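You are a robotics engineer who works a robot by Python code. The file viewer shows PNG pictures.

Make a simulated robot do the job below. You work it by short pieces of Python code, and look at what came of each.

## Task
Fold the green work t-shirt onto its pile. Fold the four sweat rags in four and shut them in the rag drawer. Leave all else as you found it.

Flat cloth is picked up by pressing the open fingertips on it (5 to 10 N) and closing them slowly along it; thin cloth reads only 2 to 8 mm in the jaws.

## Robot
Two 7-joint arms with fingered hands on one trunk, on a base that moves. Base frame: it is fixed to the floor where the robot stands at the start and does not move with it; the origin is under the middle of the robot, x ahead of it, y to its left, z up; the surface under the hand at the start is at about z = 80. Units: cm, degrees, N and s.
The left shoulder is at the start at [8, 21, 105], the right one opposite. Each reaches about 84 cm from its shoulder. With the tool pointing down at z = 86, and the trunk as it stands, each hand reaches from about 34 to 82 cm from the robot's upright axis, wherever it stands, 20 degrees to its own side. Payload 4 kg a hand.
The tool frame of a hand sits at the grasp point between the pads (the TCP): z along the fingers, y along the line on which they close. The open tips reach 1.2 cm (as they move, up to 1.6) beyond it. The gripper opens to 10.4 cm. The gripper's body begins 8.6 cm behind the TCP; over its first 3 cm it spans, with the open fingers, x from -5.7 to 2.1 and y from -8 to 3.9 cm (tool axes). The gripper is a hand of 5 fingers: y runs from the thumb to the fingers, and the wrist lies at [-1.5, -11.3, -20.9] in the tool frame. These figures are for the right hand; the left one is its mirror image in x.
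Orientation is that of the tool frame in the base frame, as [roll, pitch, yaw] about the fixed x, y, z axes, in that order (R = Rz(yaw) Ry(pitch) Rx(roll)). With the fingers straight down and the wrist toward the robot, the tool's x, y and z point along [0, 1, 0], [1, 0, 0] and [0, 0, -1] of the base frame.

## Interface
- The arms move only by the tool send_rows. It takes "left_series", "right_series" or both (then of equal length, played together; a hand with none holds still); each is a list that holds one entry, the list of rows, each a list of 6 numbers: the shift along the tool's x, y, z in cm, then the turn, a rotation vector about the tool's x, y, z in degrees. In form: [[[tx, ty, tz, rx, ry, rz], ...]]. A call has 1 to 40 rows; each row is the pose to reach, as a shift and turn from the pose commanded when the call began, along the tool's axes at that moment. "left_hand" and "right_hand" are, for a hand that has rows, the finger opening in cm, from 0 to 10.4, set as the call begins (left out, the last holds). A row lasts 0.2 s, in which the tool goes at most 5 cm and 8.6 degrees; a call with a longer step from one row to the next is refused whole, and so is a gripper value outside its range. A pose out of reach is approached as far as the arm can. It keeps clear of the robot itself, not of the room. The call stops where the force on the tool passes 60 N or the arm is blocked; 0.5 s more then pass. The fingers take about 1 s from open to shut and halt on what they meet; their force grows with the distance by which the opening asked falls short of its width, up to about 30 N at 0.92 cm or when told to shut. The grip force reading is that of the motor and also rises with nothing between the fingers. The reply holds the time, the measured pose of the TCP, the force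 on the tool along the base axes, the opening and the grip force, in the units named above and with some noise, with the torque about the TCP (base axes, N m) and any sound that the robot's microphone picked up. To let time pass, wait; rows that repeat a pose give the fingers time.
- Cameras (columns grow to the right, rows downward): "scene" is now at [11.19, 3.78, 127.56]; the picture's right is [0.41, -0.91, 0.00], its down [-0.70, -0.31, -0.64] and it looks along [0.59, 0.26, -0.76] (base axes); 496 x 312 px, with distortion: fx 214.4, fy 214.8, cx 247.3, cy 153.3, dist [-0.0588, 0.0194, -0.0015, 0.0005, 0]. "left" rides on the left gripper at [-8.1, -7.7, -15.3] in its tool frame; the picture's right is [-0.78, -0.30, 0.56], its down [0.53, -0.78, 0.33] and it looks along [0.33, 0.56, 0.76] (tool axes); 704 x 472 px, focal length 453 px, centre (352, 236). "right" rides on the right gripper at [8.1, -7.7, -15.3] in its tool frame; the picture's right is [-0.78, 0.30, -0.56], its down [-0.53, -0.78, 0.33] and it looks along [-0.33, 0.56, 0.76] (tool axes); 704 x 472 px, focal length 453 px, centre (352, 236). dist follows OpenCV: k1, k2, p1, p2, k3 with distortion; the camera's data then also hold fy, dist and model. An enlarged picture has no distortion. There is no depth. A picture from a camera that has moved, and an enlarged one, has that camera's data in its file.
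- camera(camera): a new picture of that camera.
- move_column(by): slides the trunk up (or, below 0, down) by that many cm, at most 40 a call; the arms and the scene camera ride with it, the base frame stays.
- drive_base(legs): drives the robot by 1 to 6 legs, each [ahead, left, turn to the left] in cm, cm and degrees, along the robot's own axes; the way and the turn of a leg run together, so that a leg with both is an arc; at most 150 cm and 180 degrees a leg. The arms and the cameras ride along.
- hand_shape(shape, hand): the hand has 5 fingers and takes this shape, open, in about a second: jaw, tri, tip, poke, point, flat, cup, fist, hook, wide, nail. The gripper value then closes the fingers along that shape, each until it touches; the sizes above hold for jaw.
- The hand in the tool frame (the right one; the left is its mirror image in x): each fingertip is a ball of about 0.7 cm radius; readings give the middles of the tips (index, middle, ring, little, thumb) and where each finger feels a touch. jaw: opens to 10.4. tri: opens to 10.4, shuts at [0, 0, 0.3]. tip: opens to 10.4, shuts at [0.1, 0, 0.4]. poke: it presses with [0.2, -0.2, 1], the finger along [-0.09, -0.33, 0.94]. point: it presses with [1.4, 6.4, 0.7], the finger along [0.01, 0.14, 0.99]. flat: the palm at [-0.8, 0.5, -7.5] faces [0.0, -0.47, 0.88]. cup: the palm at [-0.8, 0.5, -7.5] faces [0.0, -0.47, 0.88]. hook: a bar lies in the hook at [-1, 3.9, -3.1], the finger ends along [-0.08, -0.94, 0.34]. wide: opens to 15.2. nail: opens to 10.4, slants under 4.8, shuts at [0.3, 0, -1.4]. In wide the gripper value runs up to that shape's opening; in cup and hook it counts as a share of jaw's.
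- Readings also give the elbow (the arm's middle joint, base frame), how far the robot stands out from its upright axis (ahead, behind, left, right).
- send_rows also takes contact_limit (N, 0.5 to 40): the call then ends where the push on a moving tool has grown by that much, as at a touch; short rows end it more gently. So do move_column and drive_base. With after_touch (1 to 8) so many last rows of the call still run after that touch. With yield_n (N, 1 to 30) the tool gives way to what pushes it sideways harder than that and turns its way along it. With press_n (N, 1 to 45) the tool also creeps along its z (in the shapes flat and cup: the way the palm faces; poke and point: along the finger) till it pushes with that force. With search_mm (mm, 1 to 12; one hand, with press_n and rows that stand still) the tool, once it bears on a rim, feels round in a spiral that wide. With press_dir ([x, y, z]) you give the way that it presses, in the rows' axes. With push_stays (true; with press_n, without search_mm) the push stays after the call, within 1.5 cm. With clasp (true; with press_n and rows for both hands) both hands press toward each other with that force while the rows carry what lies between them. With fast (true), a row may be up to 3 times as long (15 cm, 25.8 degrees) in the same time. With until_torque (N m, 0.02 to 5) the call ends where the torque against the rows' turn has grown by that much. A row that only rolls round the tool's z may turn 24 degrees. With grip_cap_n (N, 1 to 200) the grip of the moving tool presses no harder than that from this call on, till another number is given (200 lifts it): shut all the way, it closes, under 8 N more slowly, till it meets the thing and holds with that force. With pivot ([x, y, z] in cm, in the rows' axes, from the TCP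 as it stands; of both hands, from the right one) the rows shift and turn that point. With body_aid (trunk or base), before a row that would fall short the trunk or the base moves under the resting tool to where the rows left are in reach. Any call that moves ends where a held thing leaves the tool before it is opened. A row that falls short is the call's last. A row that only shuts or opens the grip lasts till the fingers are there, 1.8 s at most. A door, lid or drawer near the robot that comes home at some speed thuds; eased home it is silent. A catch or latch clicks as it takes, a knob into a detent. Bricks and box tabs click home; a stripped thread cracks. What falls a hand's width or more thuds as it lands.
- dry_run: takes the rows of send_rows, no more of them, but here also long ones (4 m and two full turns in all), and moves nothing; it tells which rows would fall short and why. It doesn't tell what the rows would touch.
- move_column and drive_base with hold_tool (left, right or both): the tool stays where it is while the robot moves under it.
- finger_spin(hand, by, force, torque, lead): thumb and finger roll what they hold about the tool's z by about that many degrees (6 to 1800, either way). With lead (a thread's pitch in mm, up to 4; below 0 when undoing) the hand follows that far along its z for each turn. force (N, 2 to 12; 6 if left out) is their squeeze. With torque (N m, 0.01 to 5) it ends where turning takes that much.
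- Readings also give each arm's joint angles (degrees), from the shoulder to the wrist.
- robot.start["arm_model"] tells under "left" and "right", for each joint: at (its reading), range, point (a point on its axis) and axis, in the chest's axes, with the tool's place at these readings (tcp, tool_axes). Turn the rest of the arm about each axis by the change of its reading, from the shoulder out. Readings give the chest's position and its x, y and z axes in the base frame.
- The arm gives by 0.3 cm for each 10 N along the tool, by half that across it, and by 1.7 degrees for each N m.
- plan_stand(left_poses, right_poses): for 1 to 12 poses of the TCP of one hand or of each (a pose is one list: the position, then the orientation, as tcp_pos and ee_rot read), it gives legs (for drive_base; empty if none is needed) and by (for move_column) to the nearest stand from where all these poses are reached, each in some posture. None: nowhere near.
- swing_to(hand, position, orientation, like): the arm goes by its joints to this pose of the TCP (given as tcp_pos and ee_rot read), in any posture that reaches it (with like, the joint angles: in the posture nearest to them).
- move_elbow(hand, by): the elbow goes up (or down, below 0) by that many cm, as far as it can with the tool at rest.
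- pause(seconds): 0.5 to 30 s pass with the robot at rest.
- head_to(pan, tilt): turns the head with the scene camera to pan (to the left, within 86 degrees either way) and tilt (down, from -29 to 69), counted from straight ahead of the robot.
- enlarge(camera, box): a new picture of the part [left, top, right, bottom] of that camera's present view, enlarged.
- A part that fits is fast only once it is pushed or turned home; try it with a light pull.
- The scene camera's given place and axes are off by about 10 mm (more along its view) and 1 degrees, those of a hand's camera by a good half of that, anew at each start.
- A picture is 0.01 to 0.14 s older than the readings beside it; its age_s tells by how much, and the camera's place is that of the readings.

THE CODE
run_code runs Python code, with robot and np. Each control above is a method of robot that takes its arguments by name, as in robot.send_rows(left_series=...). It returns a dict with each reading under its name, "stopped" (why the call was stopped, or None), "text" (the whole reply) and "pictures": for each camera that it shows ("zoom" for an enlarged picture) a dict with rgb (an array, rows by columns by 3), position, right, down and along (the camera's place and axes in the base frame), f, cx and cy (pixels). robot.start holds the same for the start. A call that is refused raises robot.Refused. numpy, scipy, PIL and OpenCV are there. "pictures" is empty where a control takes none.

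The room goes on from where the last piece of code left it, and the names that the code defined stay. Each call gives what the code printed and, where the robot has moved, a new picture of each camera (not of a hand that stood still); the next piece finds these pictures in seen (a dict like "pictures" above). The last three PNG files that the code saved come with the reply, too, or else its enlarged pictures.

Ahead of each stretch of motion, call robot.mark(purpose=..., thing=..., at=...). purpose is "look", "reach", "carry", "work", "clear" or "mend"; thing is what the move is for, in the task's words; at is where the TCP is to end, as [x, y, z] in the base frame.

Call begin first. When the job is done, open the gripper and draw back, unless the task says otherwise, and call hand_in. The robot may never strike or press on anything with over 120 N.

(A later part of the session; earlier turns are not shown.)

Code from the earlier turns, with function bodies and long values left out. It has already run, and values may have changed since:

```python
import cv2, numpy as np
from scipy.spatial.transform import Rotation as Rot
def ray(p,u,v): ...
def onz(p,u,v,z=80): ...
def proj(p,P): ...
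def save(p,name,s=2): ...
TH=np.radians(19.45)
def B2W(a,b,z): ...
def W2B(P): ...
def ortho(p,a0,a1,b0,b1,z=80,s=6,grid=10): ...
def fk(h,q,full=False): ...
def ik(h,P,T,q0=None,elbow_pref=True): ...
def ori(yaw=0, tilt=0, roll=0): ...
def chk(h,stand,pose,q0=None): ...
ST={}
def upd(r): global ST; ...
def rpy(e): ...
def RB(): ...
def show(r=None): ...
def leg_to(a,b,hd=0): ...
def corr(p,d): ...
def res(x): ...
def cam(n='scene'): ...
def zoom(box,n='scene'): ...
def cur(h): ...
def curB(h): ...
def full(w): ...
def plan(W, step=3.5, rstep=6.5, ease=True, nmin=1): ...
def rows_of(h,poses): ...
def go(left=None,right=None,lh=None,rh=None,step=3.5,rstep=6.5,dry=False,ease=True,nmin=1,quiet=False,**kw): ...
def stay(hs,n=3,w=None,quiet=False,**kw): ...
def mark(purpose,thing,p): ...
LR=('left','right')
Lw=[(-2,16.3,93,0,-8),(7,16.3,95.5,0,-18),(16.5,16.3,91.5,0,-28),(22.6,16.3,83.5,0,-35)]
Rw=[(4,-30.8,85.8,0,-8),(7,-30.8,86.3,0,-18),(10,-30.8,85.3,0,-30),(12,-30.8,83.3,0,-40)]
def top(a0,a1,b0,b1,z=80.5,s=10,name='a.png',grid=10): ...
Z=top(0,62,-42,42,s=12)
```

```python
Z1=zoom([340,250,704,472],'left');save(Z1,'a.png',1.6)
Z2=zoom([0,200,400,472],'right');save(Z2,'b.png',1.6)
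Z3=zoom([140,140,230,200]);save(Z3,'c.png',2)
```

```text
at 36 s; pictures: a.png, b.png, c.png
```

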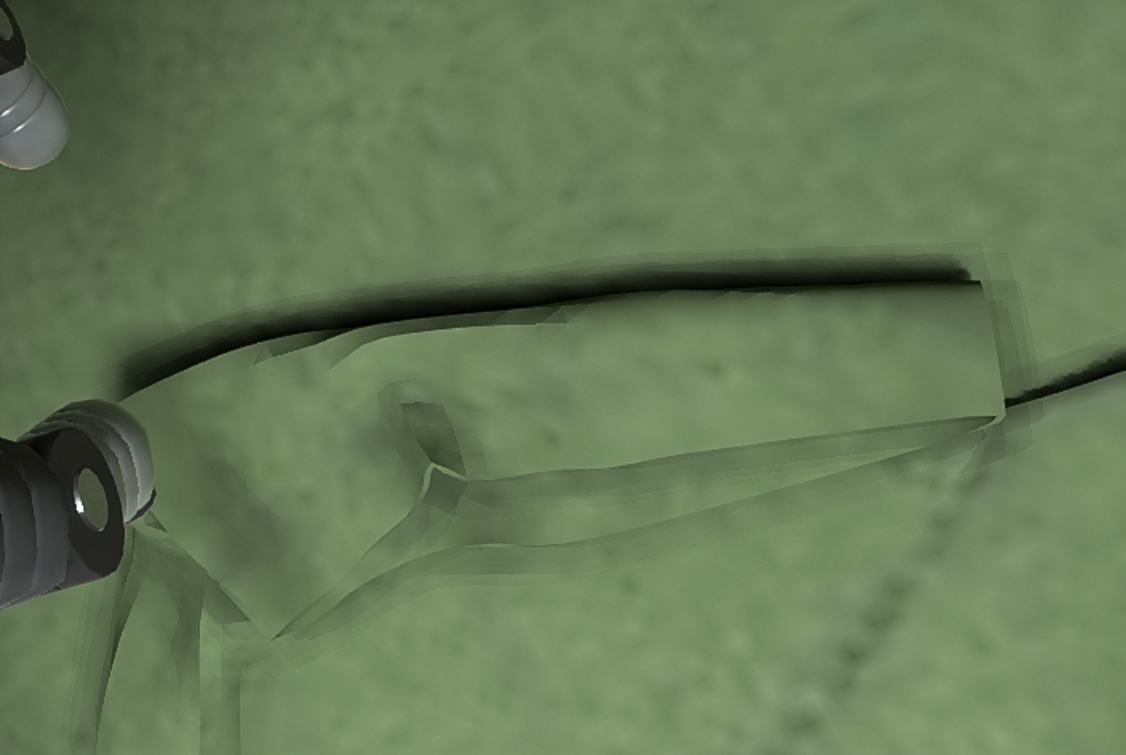

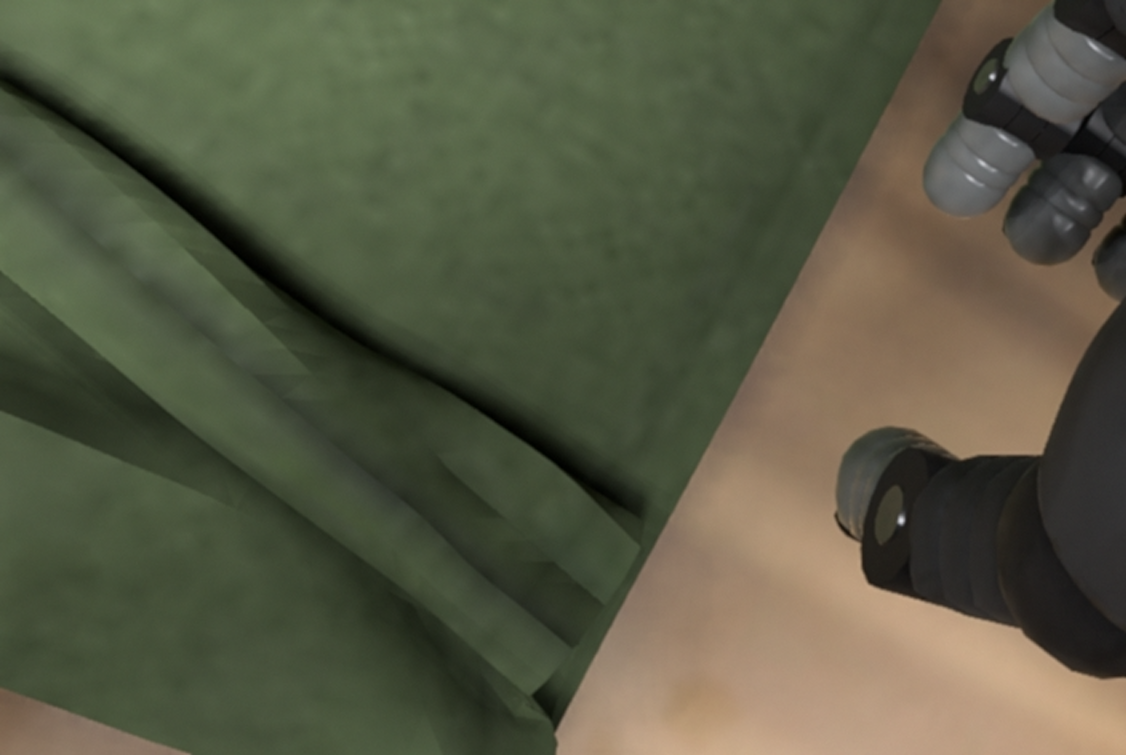

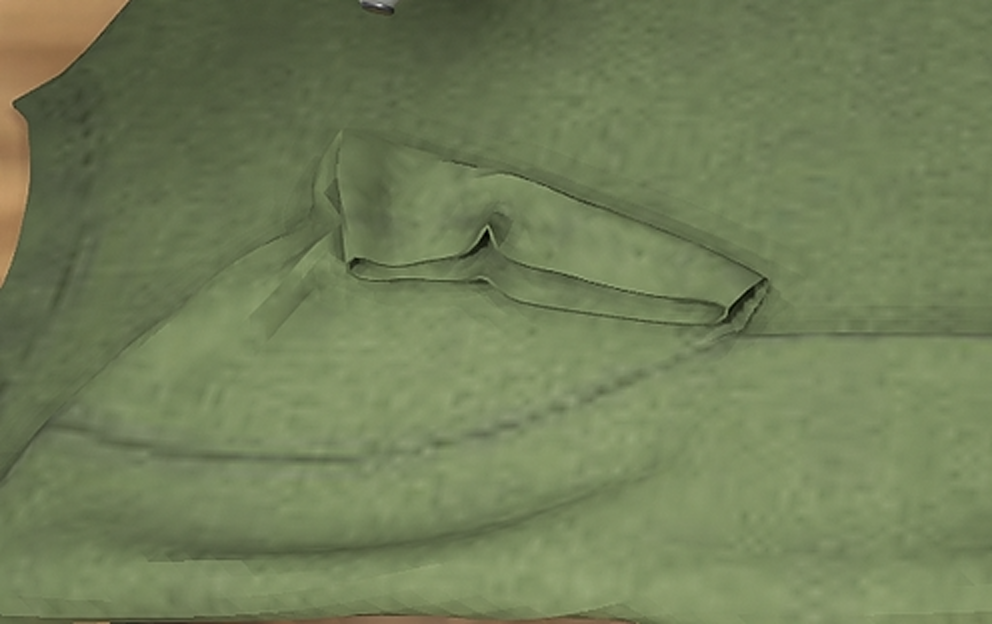

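```python
def tri(*pv):
    A=np.zeros((3,3));b=np.zeros(3)
    for p,(u,v) in pv:
        d=ray(p,u,v);M=np.eye(3)-np.outer(d,d);A+=M;b+=M@p['position']
    P=np.linalg.solve(A,b)
    e=max(np.linalg.norm(np.cross(P-p['position'],ray(p,*uv))) for p,uv in pv)
    return np.r_[W2B(P),e]
for l,s_ in [((980,281),(768,279)),((433,464),(488,228)),((275,637),(350,262)),((1003,413),(726,316))]:
    print(tri((Z1,np.array(l)/1.6),(Z3,np.array(s_)/2)))
```

```text
[19.81  6.24 80.96  0.06]
[21.   15.8  82.32  0.02]
[19.49 20.18 82.41  0.01]
[17.88  7.27 81.62  0.03]
at 36 s; pictures: none, as the robot has not moved
```

```python
mark('work','green work t-shirt',(30,16,83))
r=go([(16,16,87,0,-15),(15.3,16,83.0,0,-15)],[(9,-29.7,87,0,-15),(8.3,-29.5,82.9,0,-15)],step=3,quiet=True)
r=go([(18,16,82.85,0,-15),(29,16,82.75,0,-15),(33,16,90,0,-5)],[(10,-29.5,82.75,0,-15),(17,-29.5,82.65,0,-15),(24,-31,90,0,-5)],step=2)
Z=top(0,62,-42,42,s=12);save(Z,'b.png')
```

```text
t 41.4 stop None | base [-35.59  -6.72] hd 0.4 chest z 120.9
  left [33.12 15.94 90.2 ] F [ 0.06 -0.13 -0.1 ] w 3.56 g 0.1 q [ 30.  83. -99.  54.  73. -51.  31.] el [ -3.  31. 118.]
  right [ 23.93 -30.82  89.95] F [-0.52 -0.56 -1.  ] w 3.49 g 0.0 q [-28.  50.  58.  82. -26. -82. -33.] el [ -8. -16. 101.]
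  >> left joints allow a turn about the tool's z of: [60.0, -70.0]
  >> right joints allow a turn about the tool's z of: [120.0, -100.0]
at 41 s; pictures: scene, right, left, a.png, b.png
```

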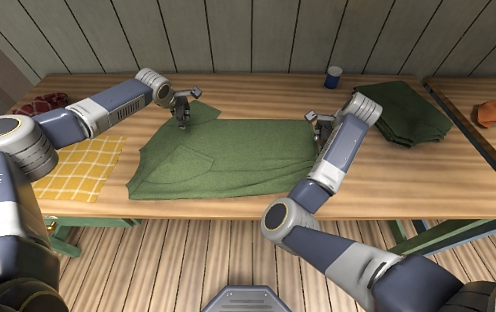

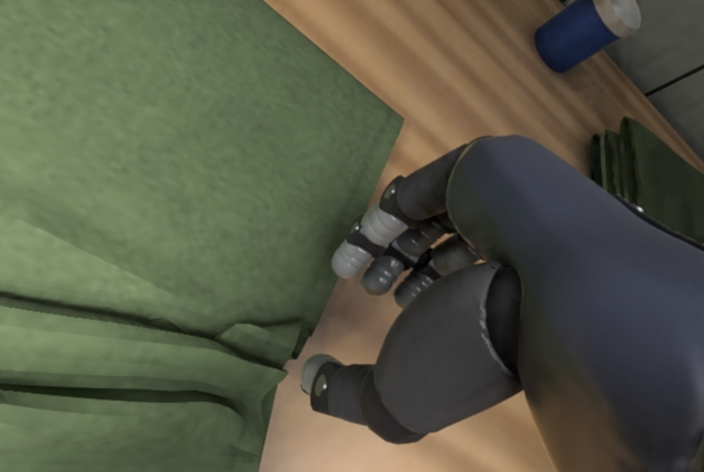

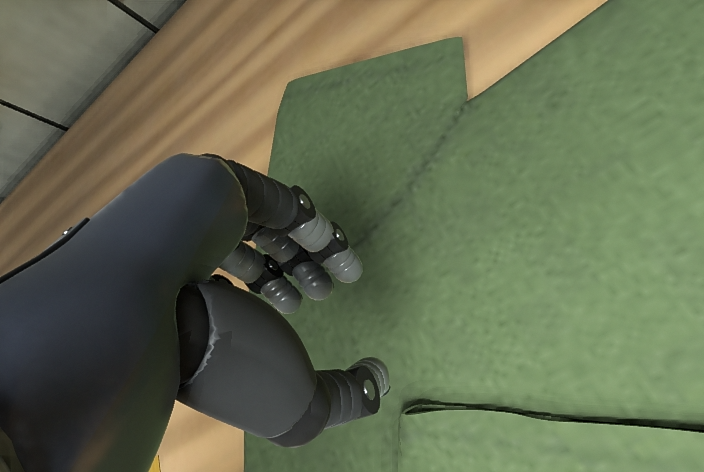

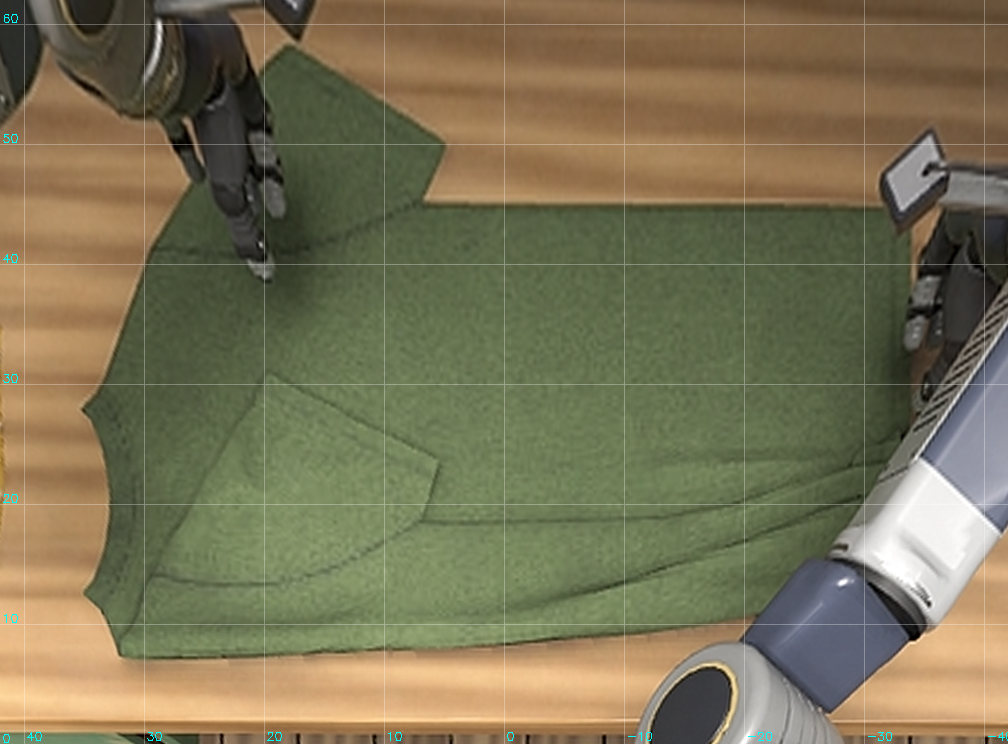

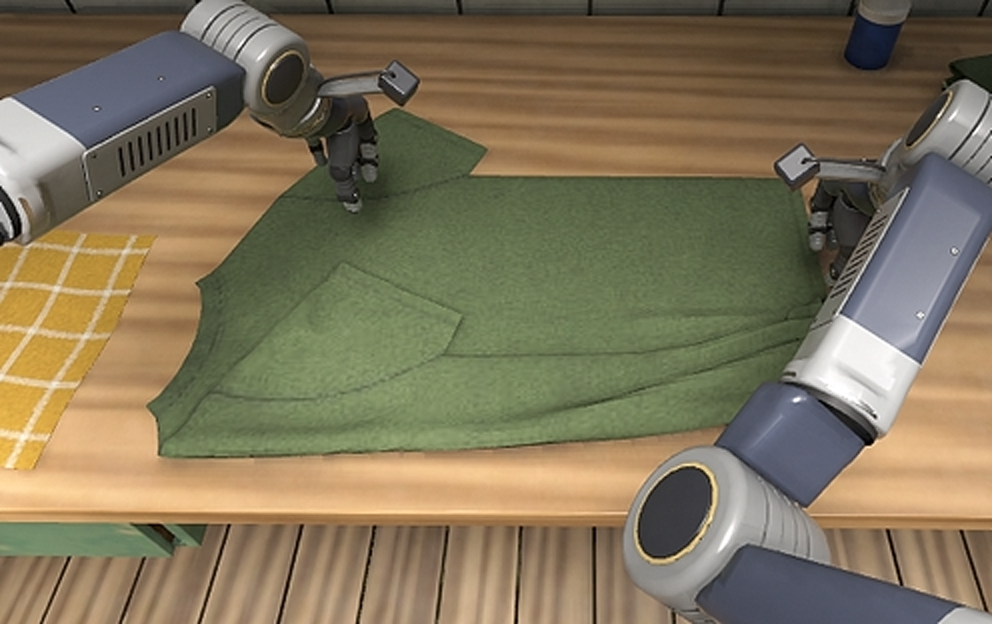

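```python
p=cam('right');Z2=zoom([0,230,400,472],'right');save(Z2,'b.png',1.8)
save(ortho(p,0,50,-42,0,z=80.7,s=18,grid=5),'a.png',1)
Z3=zoom([250,145,340,205]);save(Z3,'c.png',2)
```

```text
at 41 s; pictures: b.png, a.png, c.png
```

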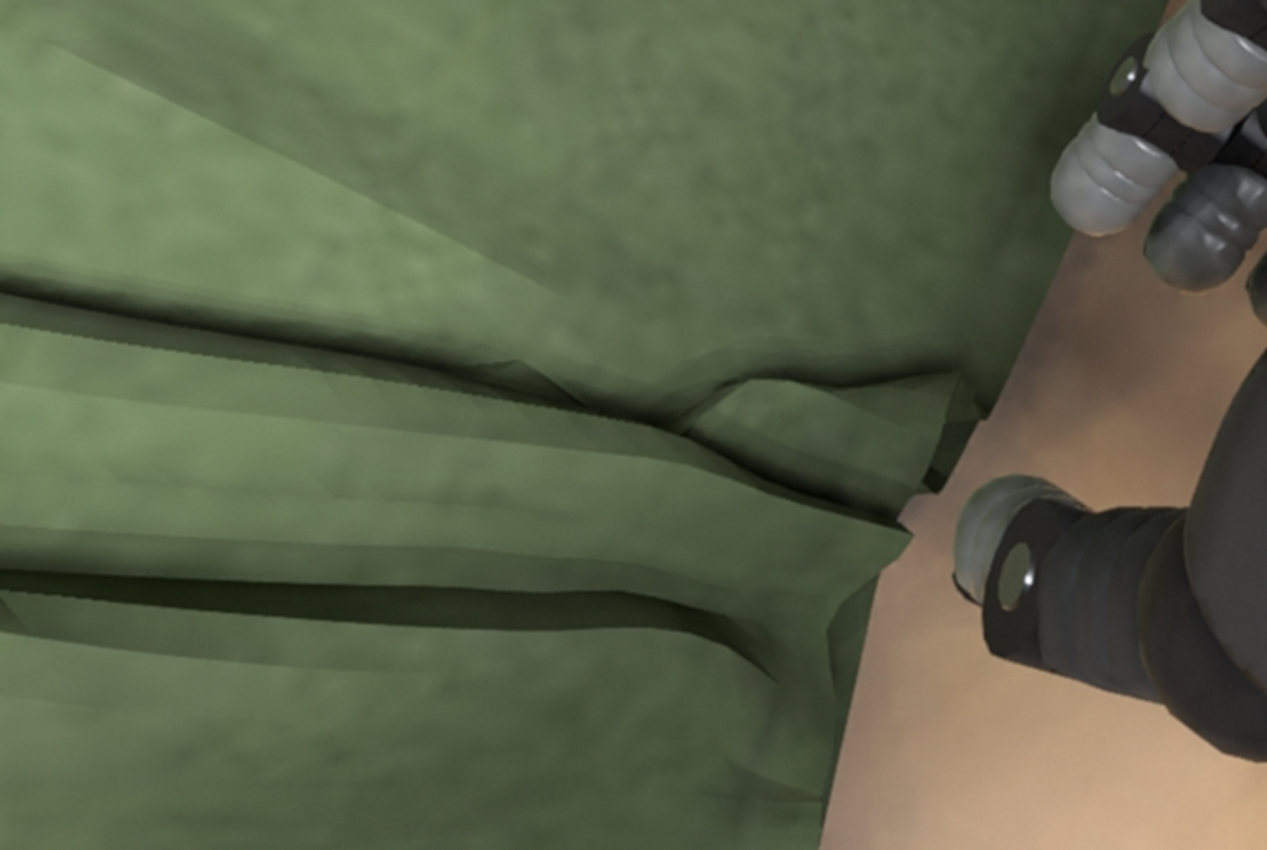

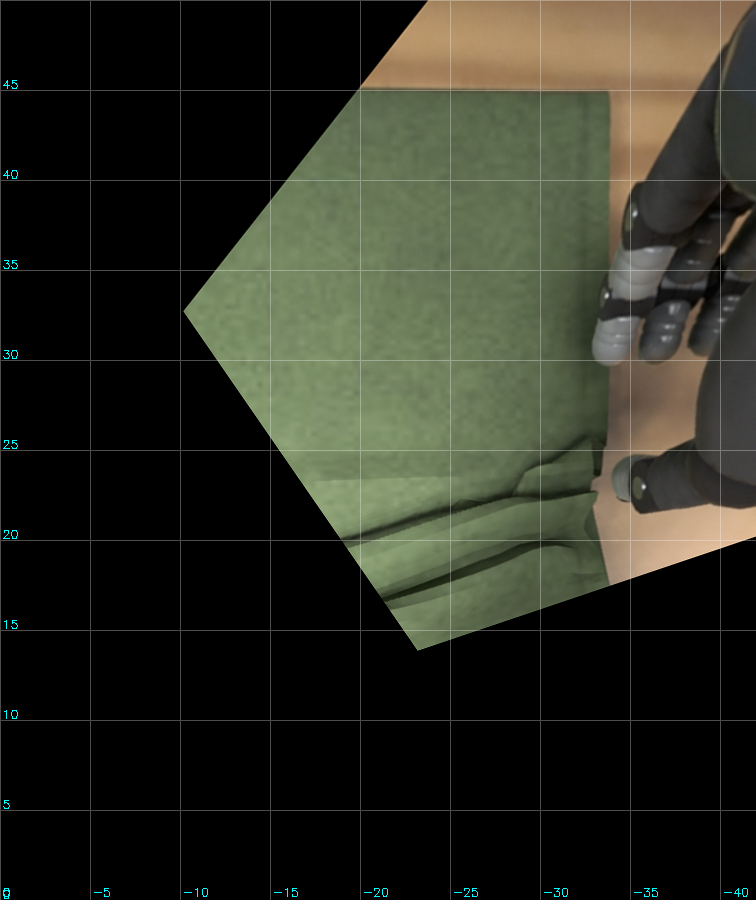

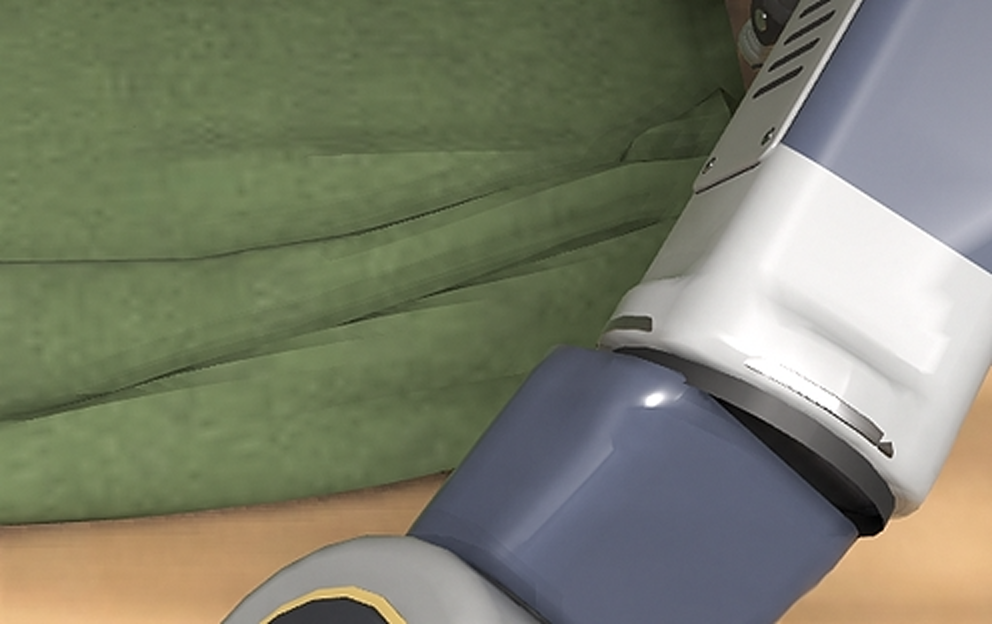

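```python
def stand_now():
    x,y,hd=ST['robot x, y, heading'];c=W2B(ST['chest position']);return (c[0],c[1],hd-np.degrees(TH),c[2])
def swing(h,pose,q0,quiet=False):
    pose=full(pose);q=chk(h,stand_now(),tuple(float(v) for v in pose),np.array(q0,float))
    e=Rot.from_matrix(RB()@ori(*pose[3:])).as_euler('xyz',degrees=True)
    r=upd(robot.swing_to(hand=h,position=[float(v) for v in B2W(*pose[:3])],orientation=[float(v) for v in e],like=[float(v) for v in q]))
    if not quiet or r['stopped']: show(r)
    return r
mark('mend','green work t-shirt',(15,-31,88.5))
swing('right',(15,-31,88.5,0,0),[35,35,-55,100,30,-75,20])
Z=top(0,50,-42,10,s=16);save(Z,'b.png')
save(ortho(cam('right'),0,50,-42,0,z=80.7,s=18,grid=5),'c.png',1)
```

```text
right (15.0, -31.0, 88.5, 0.0, 0.0, 0.0) q [ 54.  26. -56. 106.  17. -82.  11.] err 0.0 0.0 elbow [-21. -39.  93.]
t 45.3 stop None | base [-35.59  -6.72] hd 0.4 chest z 120.98
  left [33.03 15.88 90.1 ] F [0.26 0.12 0.1 ] w 3.56 g 0.0 q [ 30.  83. -98.  54.  73. -51.  31.] el [ -3.  31. 118.]
  right [ 15.05 -31.04  88.48] F [ 0.63 -0.01  0.8 ] w 3.49 g 0.1 q [ 52.  25. -53. 106.  16. -83.   9.] el [-21. -38.  93.]
at 45 s; pictures: scene, right, a.png, b.png, c.png
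```

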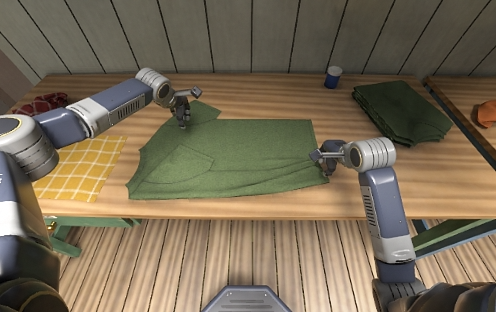

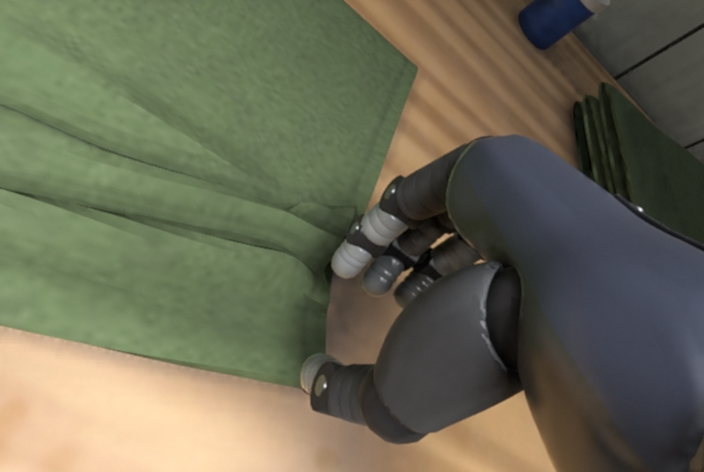

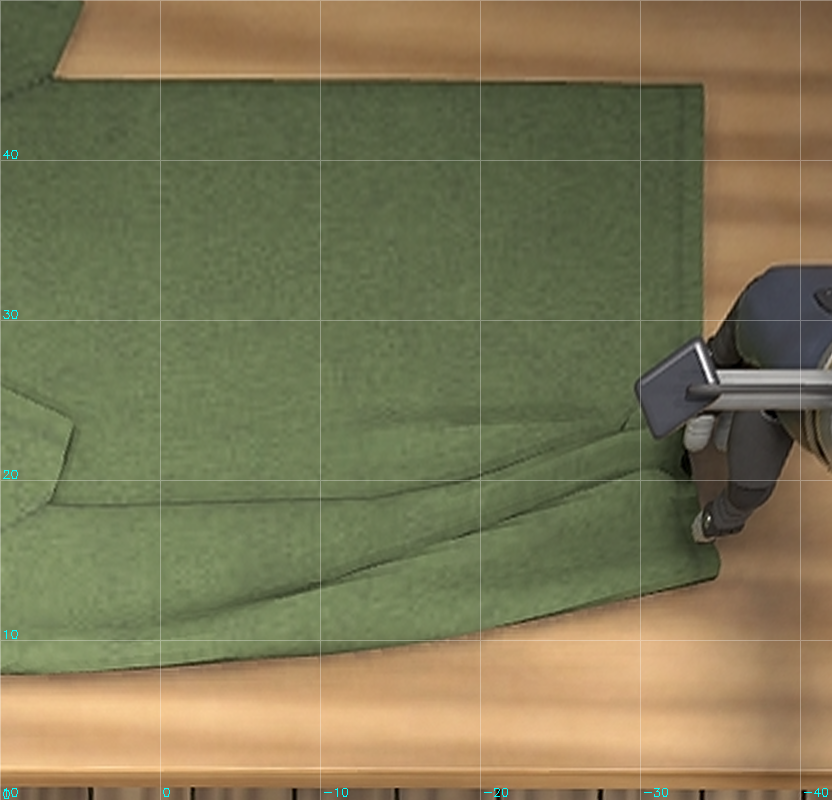

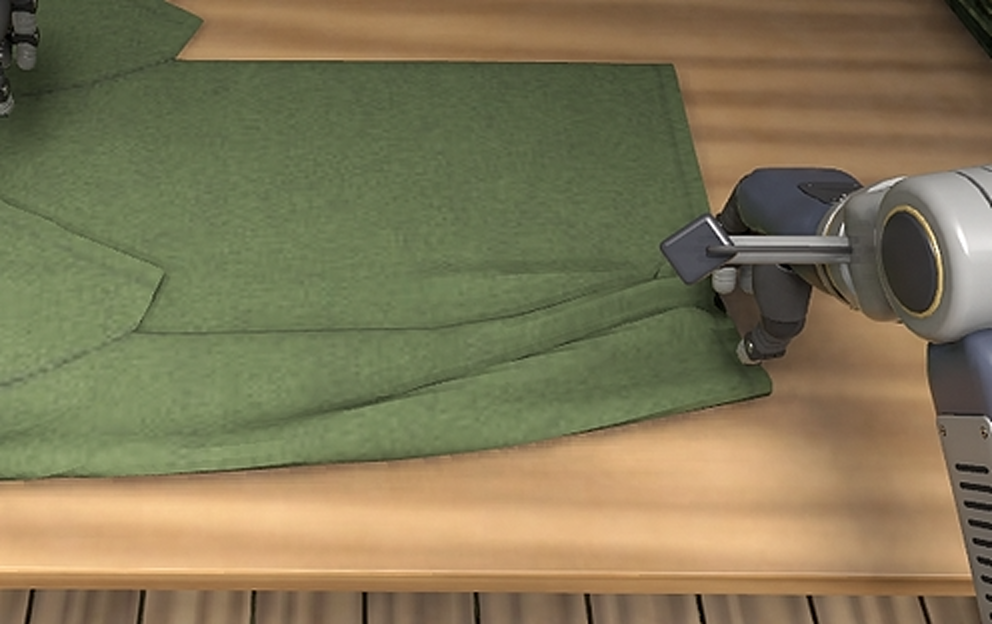

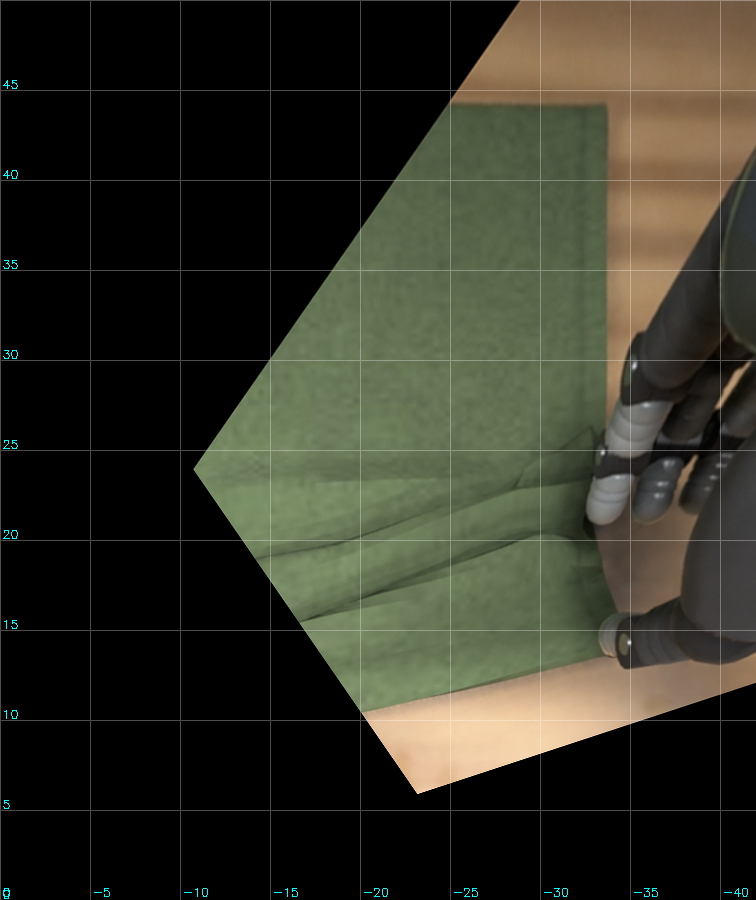

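```python
mark('mend','green work t-shirt',(7,-30.8,82))
go(right=[(13.3,-31.2,82.5,0,-15)],step=2.5,quiet=True)
stay(['right'],4,press_n=4)
c=curB('right')
go(right=[(c[0]-6.4,c[1]+0.4,c[2],0,-15)],step=1.2,press_n=4)
c=curB('right')
go(right=[(c[0],c[1],85,0,-15),(c[0]+6,c[1]-1,90,0,-5)],step=2.5)
Z=top(0,62,-42,42,s=12);save(Z,'b.png')
```

```text
t 48.1 stop None | base [-35.59  -6.72] hd 0.4 chest z 120.98
  left [33.02 15.88 90.11] F [-0.17  1.33 -0.5 ] w 3.56 g 0.0 q [ 30.  83. -98.  54.  73. -51.  31.] el [ -3.  31. 118.]
  right [ 13.24 -31.26  82.22] F [ 1.55 -0.12  2.8 ] w 3.65 g 0.0 q [ 48.  27. -53.  94.  19. -88.   9.] el [-20. -38.  94.]
  >> left_mean force: [-0.11, 0.12, -0.2]
  >> right_mean force: [0.41, 0.14, 1.48]
  >> right joints allow a turn about the tool's z of: [70.0, -130.0]
t 50.2 stop None | base [-35.59  -6.72] hd 0.4 chest z 120.98
  left [33.03 15.89 90.1 ] F [0.95 0.3  0.2 ] w 3.56 g 0.0 q [ 30.  83. -98.  54.  73. -51.  31.] el [ -2.  31. 118.]
  right [  6.66 -30.88  82.16] F [0.48 0.47 0.4 ] w 3.55 g 0.0 q [ 59.  12. -55. 107.  11. -92.   0.] el [-26. -33.  91.]
  >> right joints allow a turn about the tool's z of: [60.0, -190.0]
t 52.1 stop None | base [-35.59  -6.72] hd 0.4 chest z 120.98
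  left [33.02 15.87 90.11] F [0.77 0.68 0.6 ] w 3.56 g 0.0 q [ 30.  83. -98.  54.  73. -51.  31.] el [ -3.  31. 118.]
  right [ 12.51 -31.8   89.84] F [-0.15  0.48 -0.2 ] w 3.55 g 0.2 q [ 50.  27. -49. 108.  19. -93.   8.] el [-20. -38.  94.]
  >> right joints allow a turn about the tool's z of: [60.0, -190.0]
at 52 s; pictures: scene, right, a.png, b.png
```

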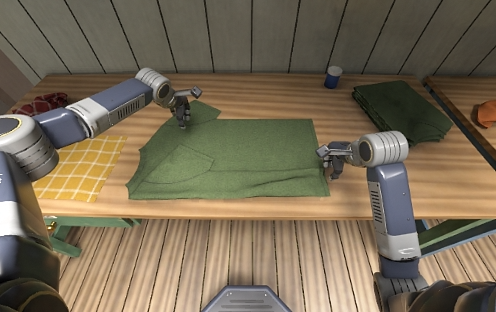

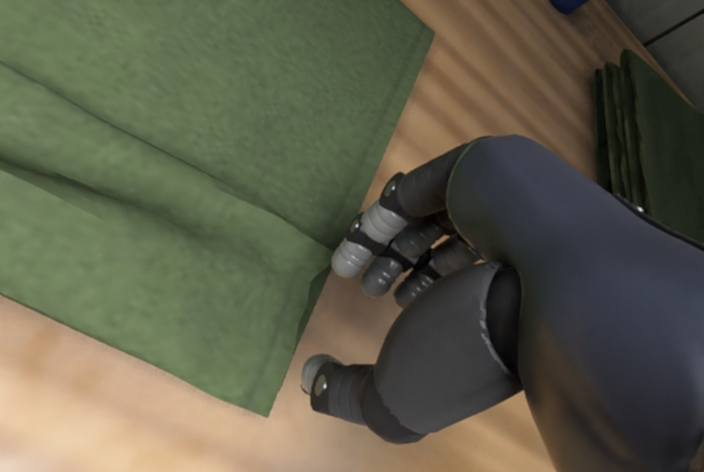

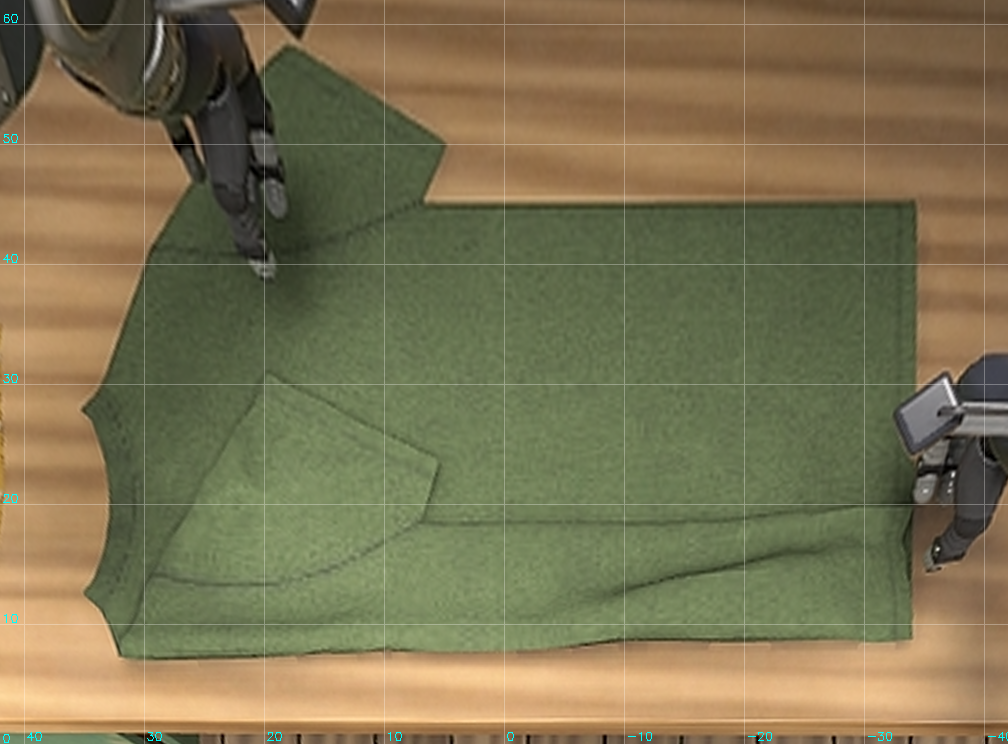

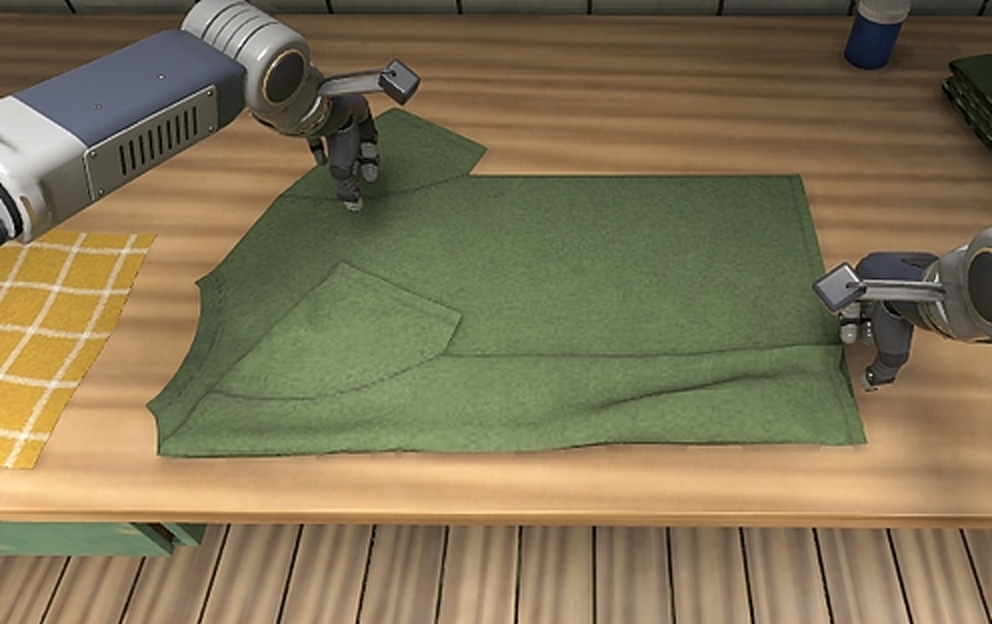

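```python
GL=(53.2,15.4);GR=(41.7,-31.1)
mark('reach','green work t-shirt',(*GL,81.5))
show(robot.drive_base(legs=[leg_to(-20.5,-7,0)]))
Lw=[(GL[0]-.5,GL[1],85.5),(*GL,82.2)];Rw=[(GR[0]-2,GR[1],86),(*GR,82.2)]
d=go(Lw,Rw,dry=True)
if 'every row' in d['text']: go(Lw,Rw,step=3)
```

```text
t 54.3 stop None | base [-20.97  -7.11] hd 0.2 chest z 120.89
  left [47.82 15.62 90.1 ] F [ 0.21 -0.6  -0.2 ] w 3.56 g 0.0 q [ 30.  83. -98.  54.  73. -51.  31.] el [ 12.  31. 118.]
  right [ 27.16 -32.2   89.99] F [ 0.47 -0.48 -0.5 ] w 3.55 g 0.1 q [ 50.  27. -49. 108.  19. -93.   8.] el [ -6. -38.  93.]
dry 8 rows: every row is in reach
left fingertips at the last pose, as now bent (base frame): [[82.8, 44.8, 81.8], [82.3, 46.4, 81.9], [81.7, 48.0, 82.2], [81.4, 49.5, 83.4], [77.8, 43.7, 81.9]]
right fingertips at the last pose, as now bent (base frame): [[87.2, -1.5, 81.7], [87.6, -3.1, 81.7], [88.3, -4.6, 82.1], [89.0, -6.0, 83.3], [82.6, -3.7, 81.8]]
t 56.7 stop None | base [-20.98  -7.11] hd 0.2 chest z 120.94
  left [53.22 15.48 82.12] F [-0.85 -0.02  0.5 ] w 3.56 g 0.1 q [ 18.  73. -95.  29.  73. -37.  20.] el [ 14.  25. 112.]
  right [ 41.71 -30.85  82.08] F [ 0.85  0.02 -0.2 ] w 3.55 g 0.0 q [ 33.  39. -46.  71.  20. -63.  12.] el [  2. -39.  97.]
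  >> left joints allow a turn about the tool's z of: [10.0, -40.0]
  >> right joints allow a turn about the tool's z of: [110.0, -80.0]
at 57 s; pictures: scene, right, left
```

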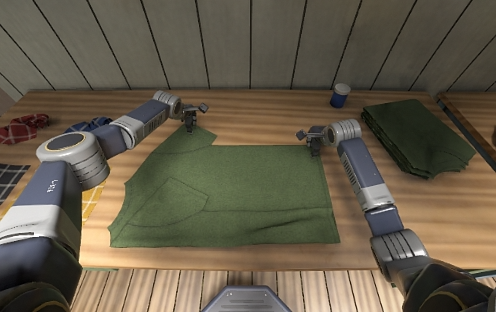

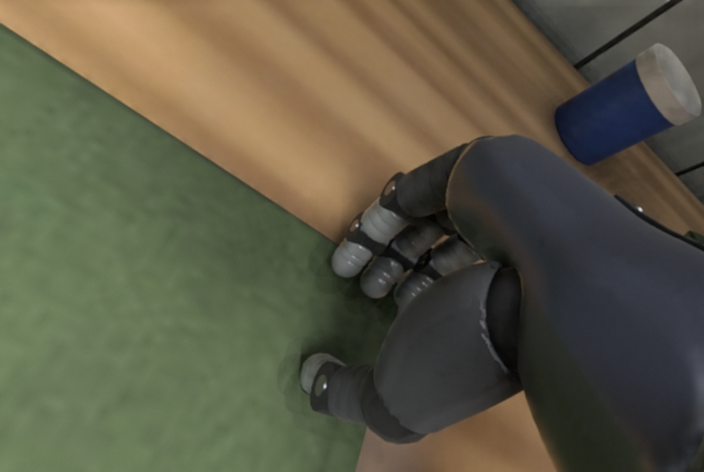

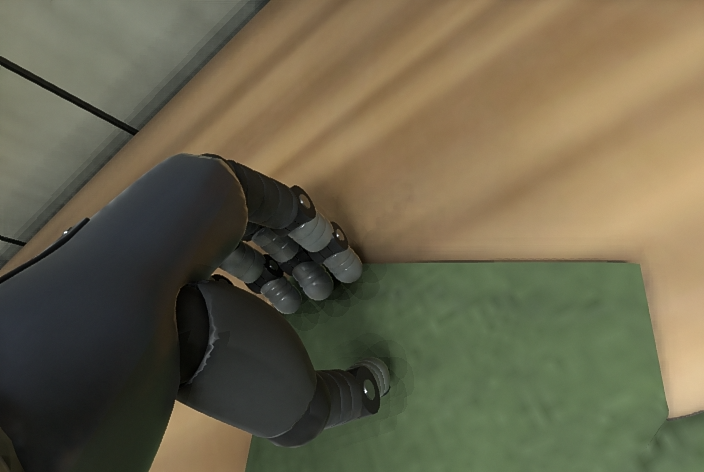

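```python
def pinch(hs,f=7,n=4):
    stay(hs,n,press_n=f,quiet=True)
    r=stay(hs,6,w=0,press_n=f,grip_cap_n=7.5,quiet=True)
    r=stay(hs,1,w=0,grip_cap_n=200)
    return r
pinch(LR)
mark('work','green work t-shirt',(20,15.4,83.5))
go([(52.2,15.4,85,0,5)],[(41.2,-31,83.2,0,5)],step=1.5)
Z=top(0,62,-42,42,s=12)
```

```text
t 60.3 stop None | base [-20.98  -7.11] hd 0.2 chest z 120.89
  left [53.2  15.28 81.37] F [-2.34  0.29  7.  ] w 0.0 g 30.2 q [ 17.  72. -94.  26.  74. -36.  18.] el [ 14.  24. 112.]
  right [ 41.77 -31.03  81.37] F [-0.84  0.62  5.7 ] w 0.01 g 29.7 q [ 33.  38. -46.  70.  20. -61.  12.] el [  1. -39.  97.]
  >> left_mean force: [-1.87, -0.76, 7.64]
  >> right_mean force: [-1.34, -0.2, 6.43]
  >> left joints allow a turn about the tool's z of: [0.0, -40.0]
  >> right joints allow a turn about the tool's z of: [100.0, -80.0]
t 61.9 stop None | base [-20.98  -7.11] hd 0.2 chest z 120.91
  left [52.06 15.55 84.73] F [-0.52 -0.88 -0.4 ] w 0.0 g 29.8 q [ 27.  74. -98.  45.  61. -35.  34.] el [ 12.  29. 113.]
  right [ 41.28 -30.96  82.93] F [-0.18  0.7   0.5 ] w 0.01 g 30.5 q [ 36.  34. -46.  77.  17. -60.  12.] el [ -0. -38.  95.]
  >> left joints allow a turn about the tool's z of: [10.0, -60.0]
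  >> right joints allow a turn about the tool's z of: [120.0, -100.0]
at 62 s; pictures: scene, right, left, a.png
```

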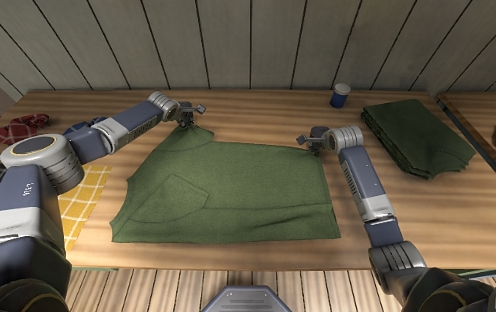

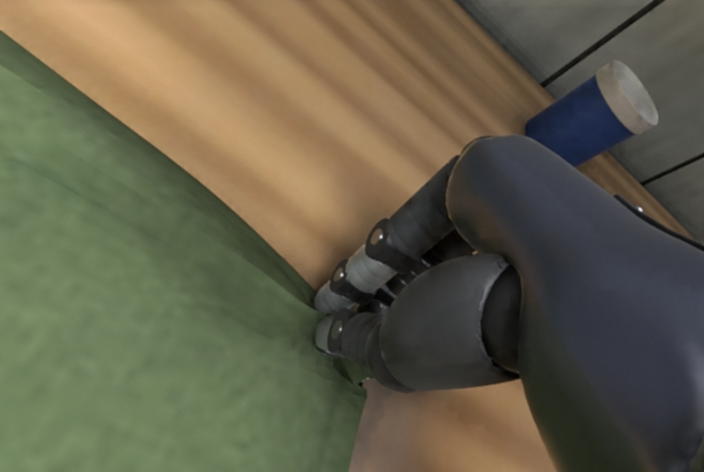

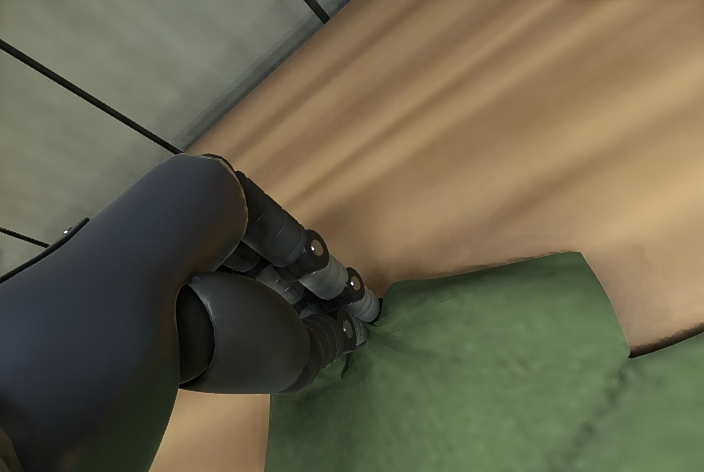

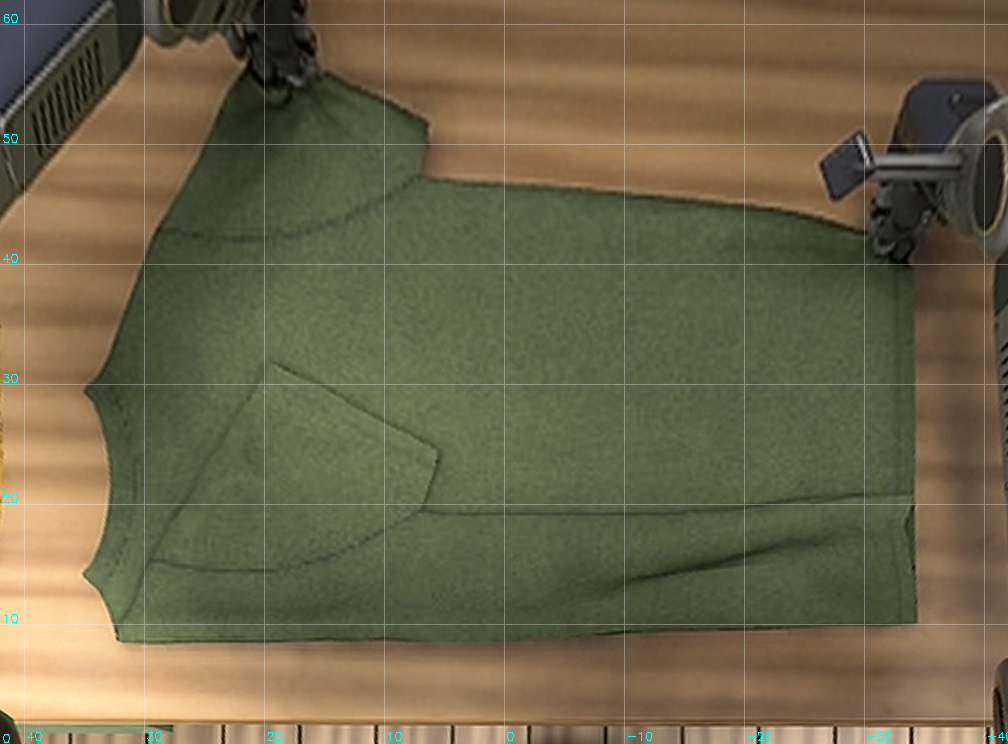

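```python
Lw=[(46,15.4,92.5,0,10),(35.5,15.4,96.3,0,18),(25.5,15.4,92.3,0,27),(19.2,15.4,84,0,35)]
Rw=[(39.5,-31,85.3,0,12),(36,-31,86.3,0,22),(33,-31,85.3,0,32),(31,-31,83.4,0,40)]
d=go(Lw,Rw,step=2.2,dry=True)
if 'every row' in d['text']: r=go(Lw,Rw,step=2.2)
Z=top(0,50,-42,42,s=12);save(Z,'b.png')
```

```text
dry 22 rows: every row is in reach
left fingertips at the last pose, as now bent (base frame): [[49.1, 32.7, 83.9], [48.4, 34.7, 83.9], [47.5, 35.9, 84.0], [46.5, 37.0, 85.1], [48.3, 33.5, 83.8]]
right fingertips at the last pose, as now bent (base frame): [[75.1, -5.7, 83.3], [75.5, -7.5, 83.2], [75.6, -9.0, 83.4], [75.6, -10.7, 84.4], [74.4, -6.6, 82.6]]
t 72.9 stop None | base [-20.98  -7.11] hd 0.2 chest z 120.83
  left [19.34 15.27 84.1 ] F [-1.44 -0.77 -0.8 ] w 0.0 g 30.1 q [  5. -36.   4. 116.  47. -12. -46.] el [-32.  12.  98.]
  right [ 30.93 -30.89  83.38] F [ 0.29  0.53 -0.2 ] w 0.01 g 30.5 q [ 50. -15. -30.  99.  59. -22. -70.] el [-19. -21.  92.]
  >> left joints allow a turn about the tool's z of: [150.0, -10.0]
  >> right joints allow a turn about the tool's z of: [60.0, -300.0]
at 73 s; pictures: scene, right, left, a.png, b.png
```

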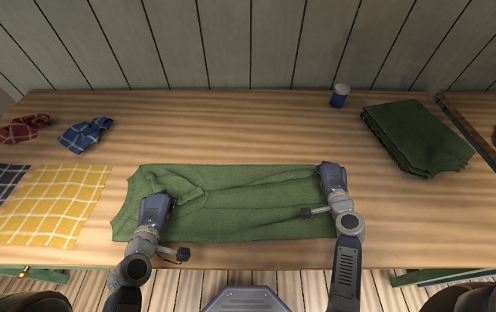

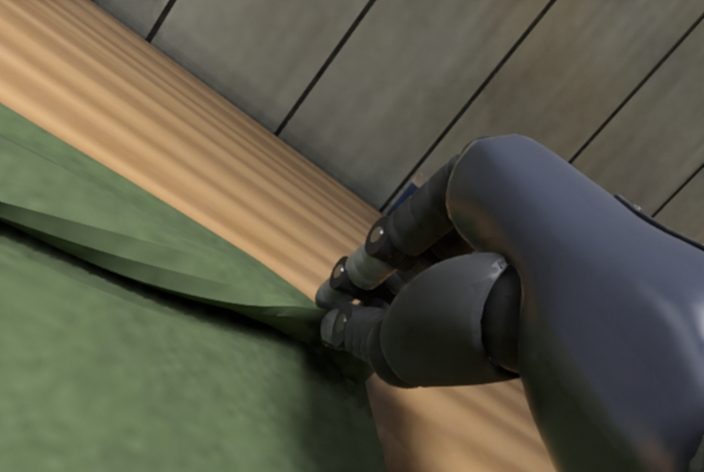

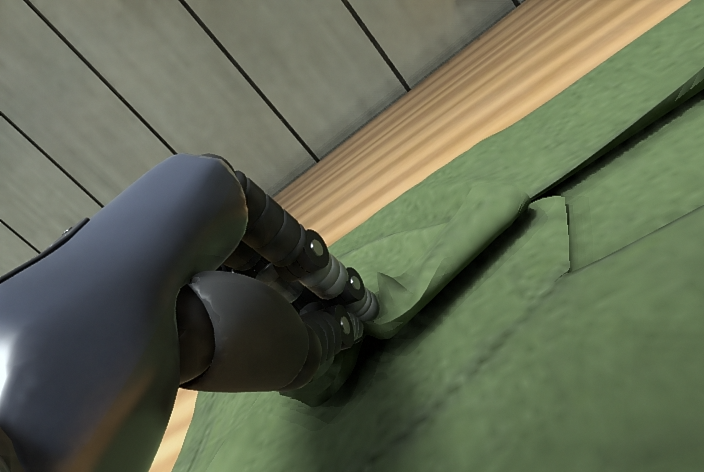

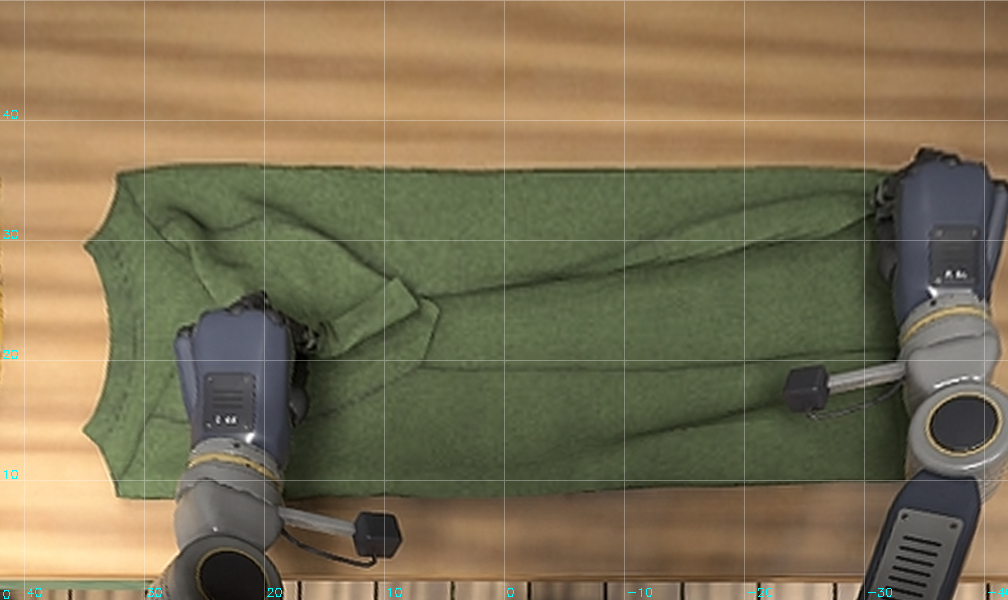

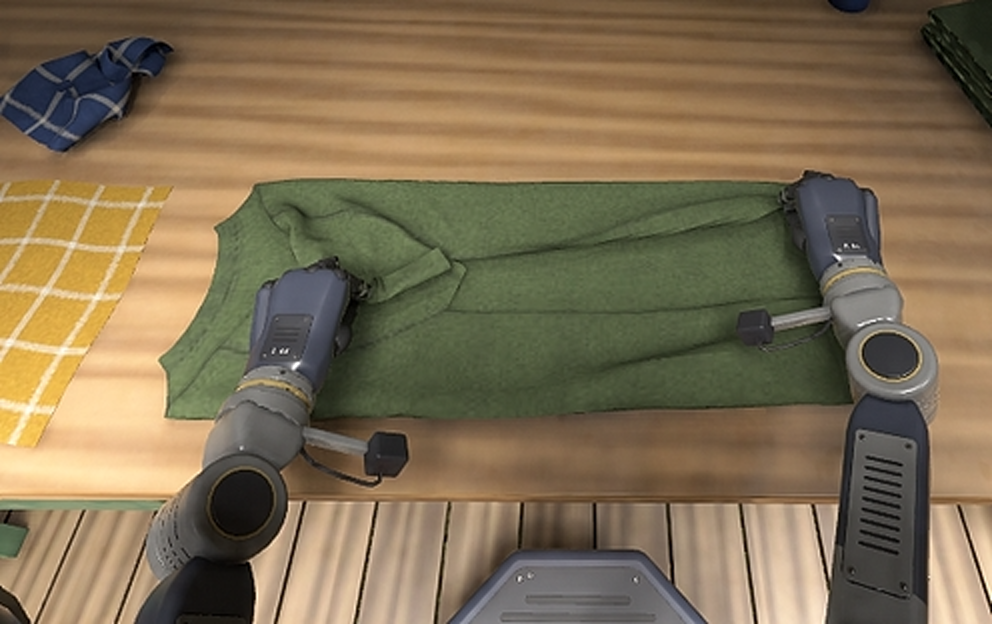

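```python
go([(18.5,15.4,84,0,35)],[(30.2,-31,83.4,0,40)],step=1,quiet=True)
mark('clear','green work t-shirt',(19,15.4,92))
stay(LR,2,w=3.5,quiet=True)
r=go([(17,15.4,87,0,28),(19,15.4,92,0,10)],[(28.3,-31,86.5,0,33),(28,-33,92,0,10)],step=2.5)
Z=top(0,50,-42,42,s=12);save(Z,'b.png')
```

```text
t 77.8 stop None | base [-20.98  -7.11] hd 0.2 chest z 120.8
  left [18.77 15.34 92.1 ] F [ 0.09 -0.03  0.7 ] w 3.62 g 0.1 q [ 24.  -9. -13. 134.   7. -79. -10.] el [-19.  12.  92.]
  right [ 28.08 -33.1   92.19] F [ 0.31 -0.32 -0.3 ] w 3.58 g 0.0 q [ 58.  16. -49. 116.  16. -79.  -0.] el [-10. -35.  92.]
  >> left joints allow a turn about the tool's z of: [250.0, -70.0]
  >> right joints allow a turn about the tool's z of: [80.0, -210.0]
at 78 s; pictures: scene, right, left, a.png, b.png
```

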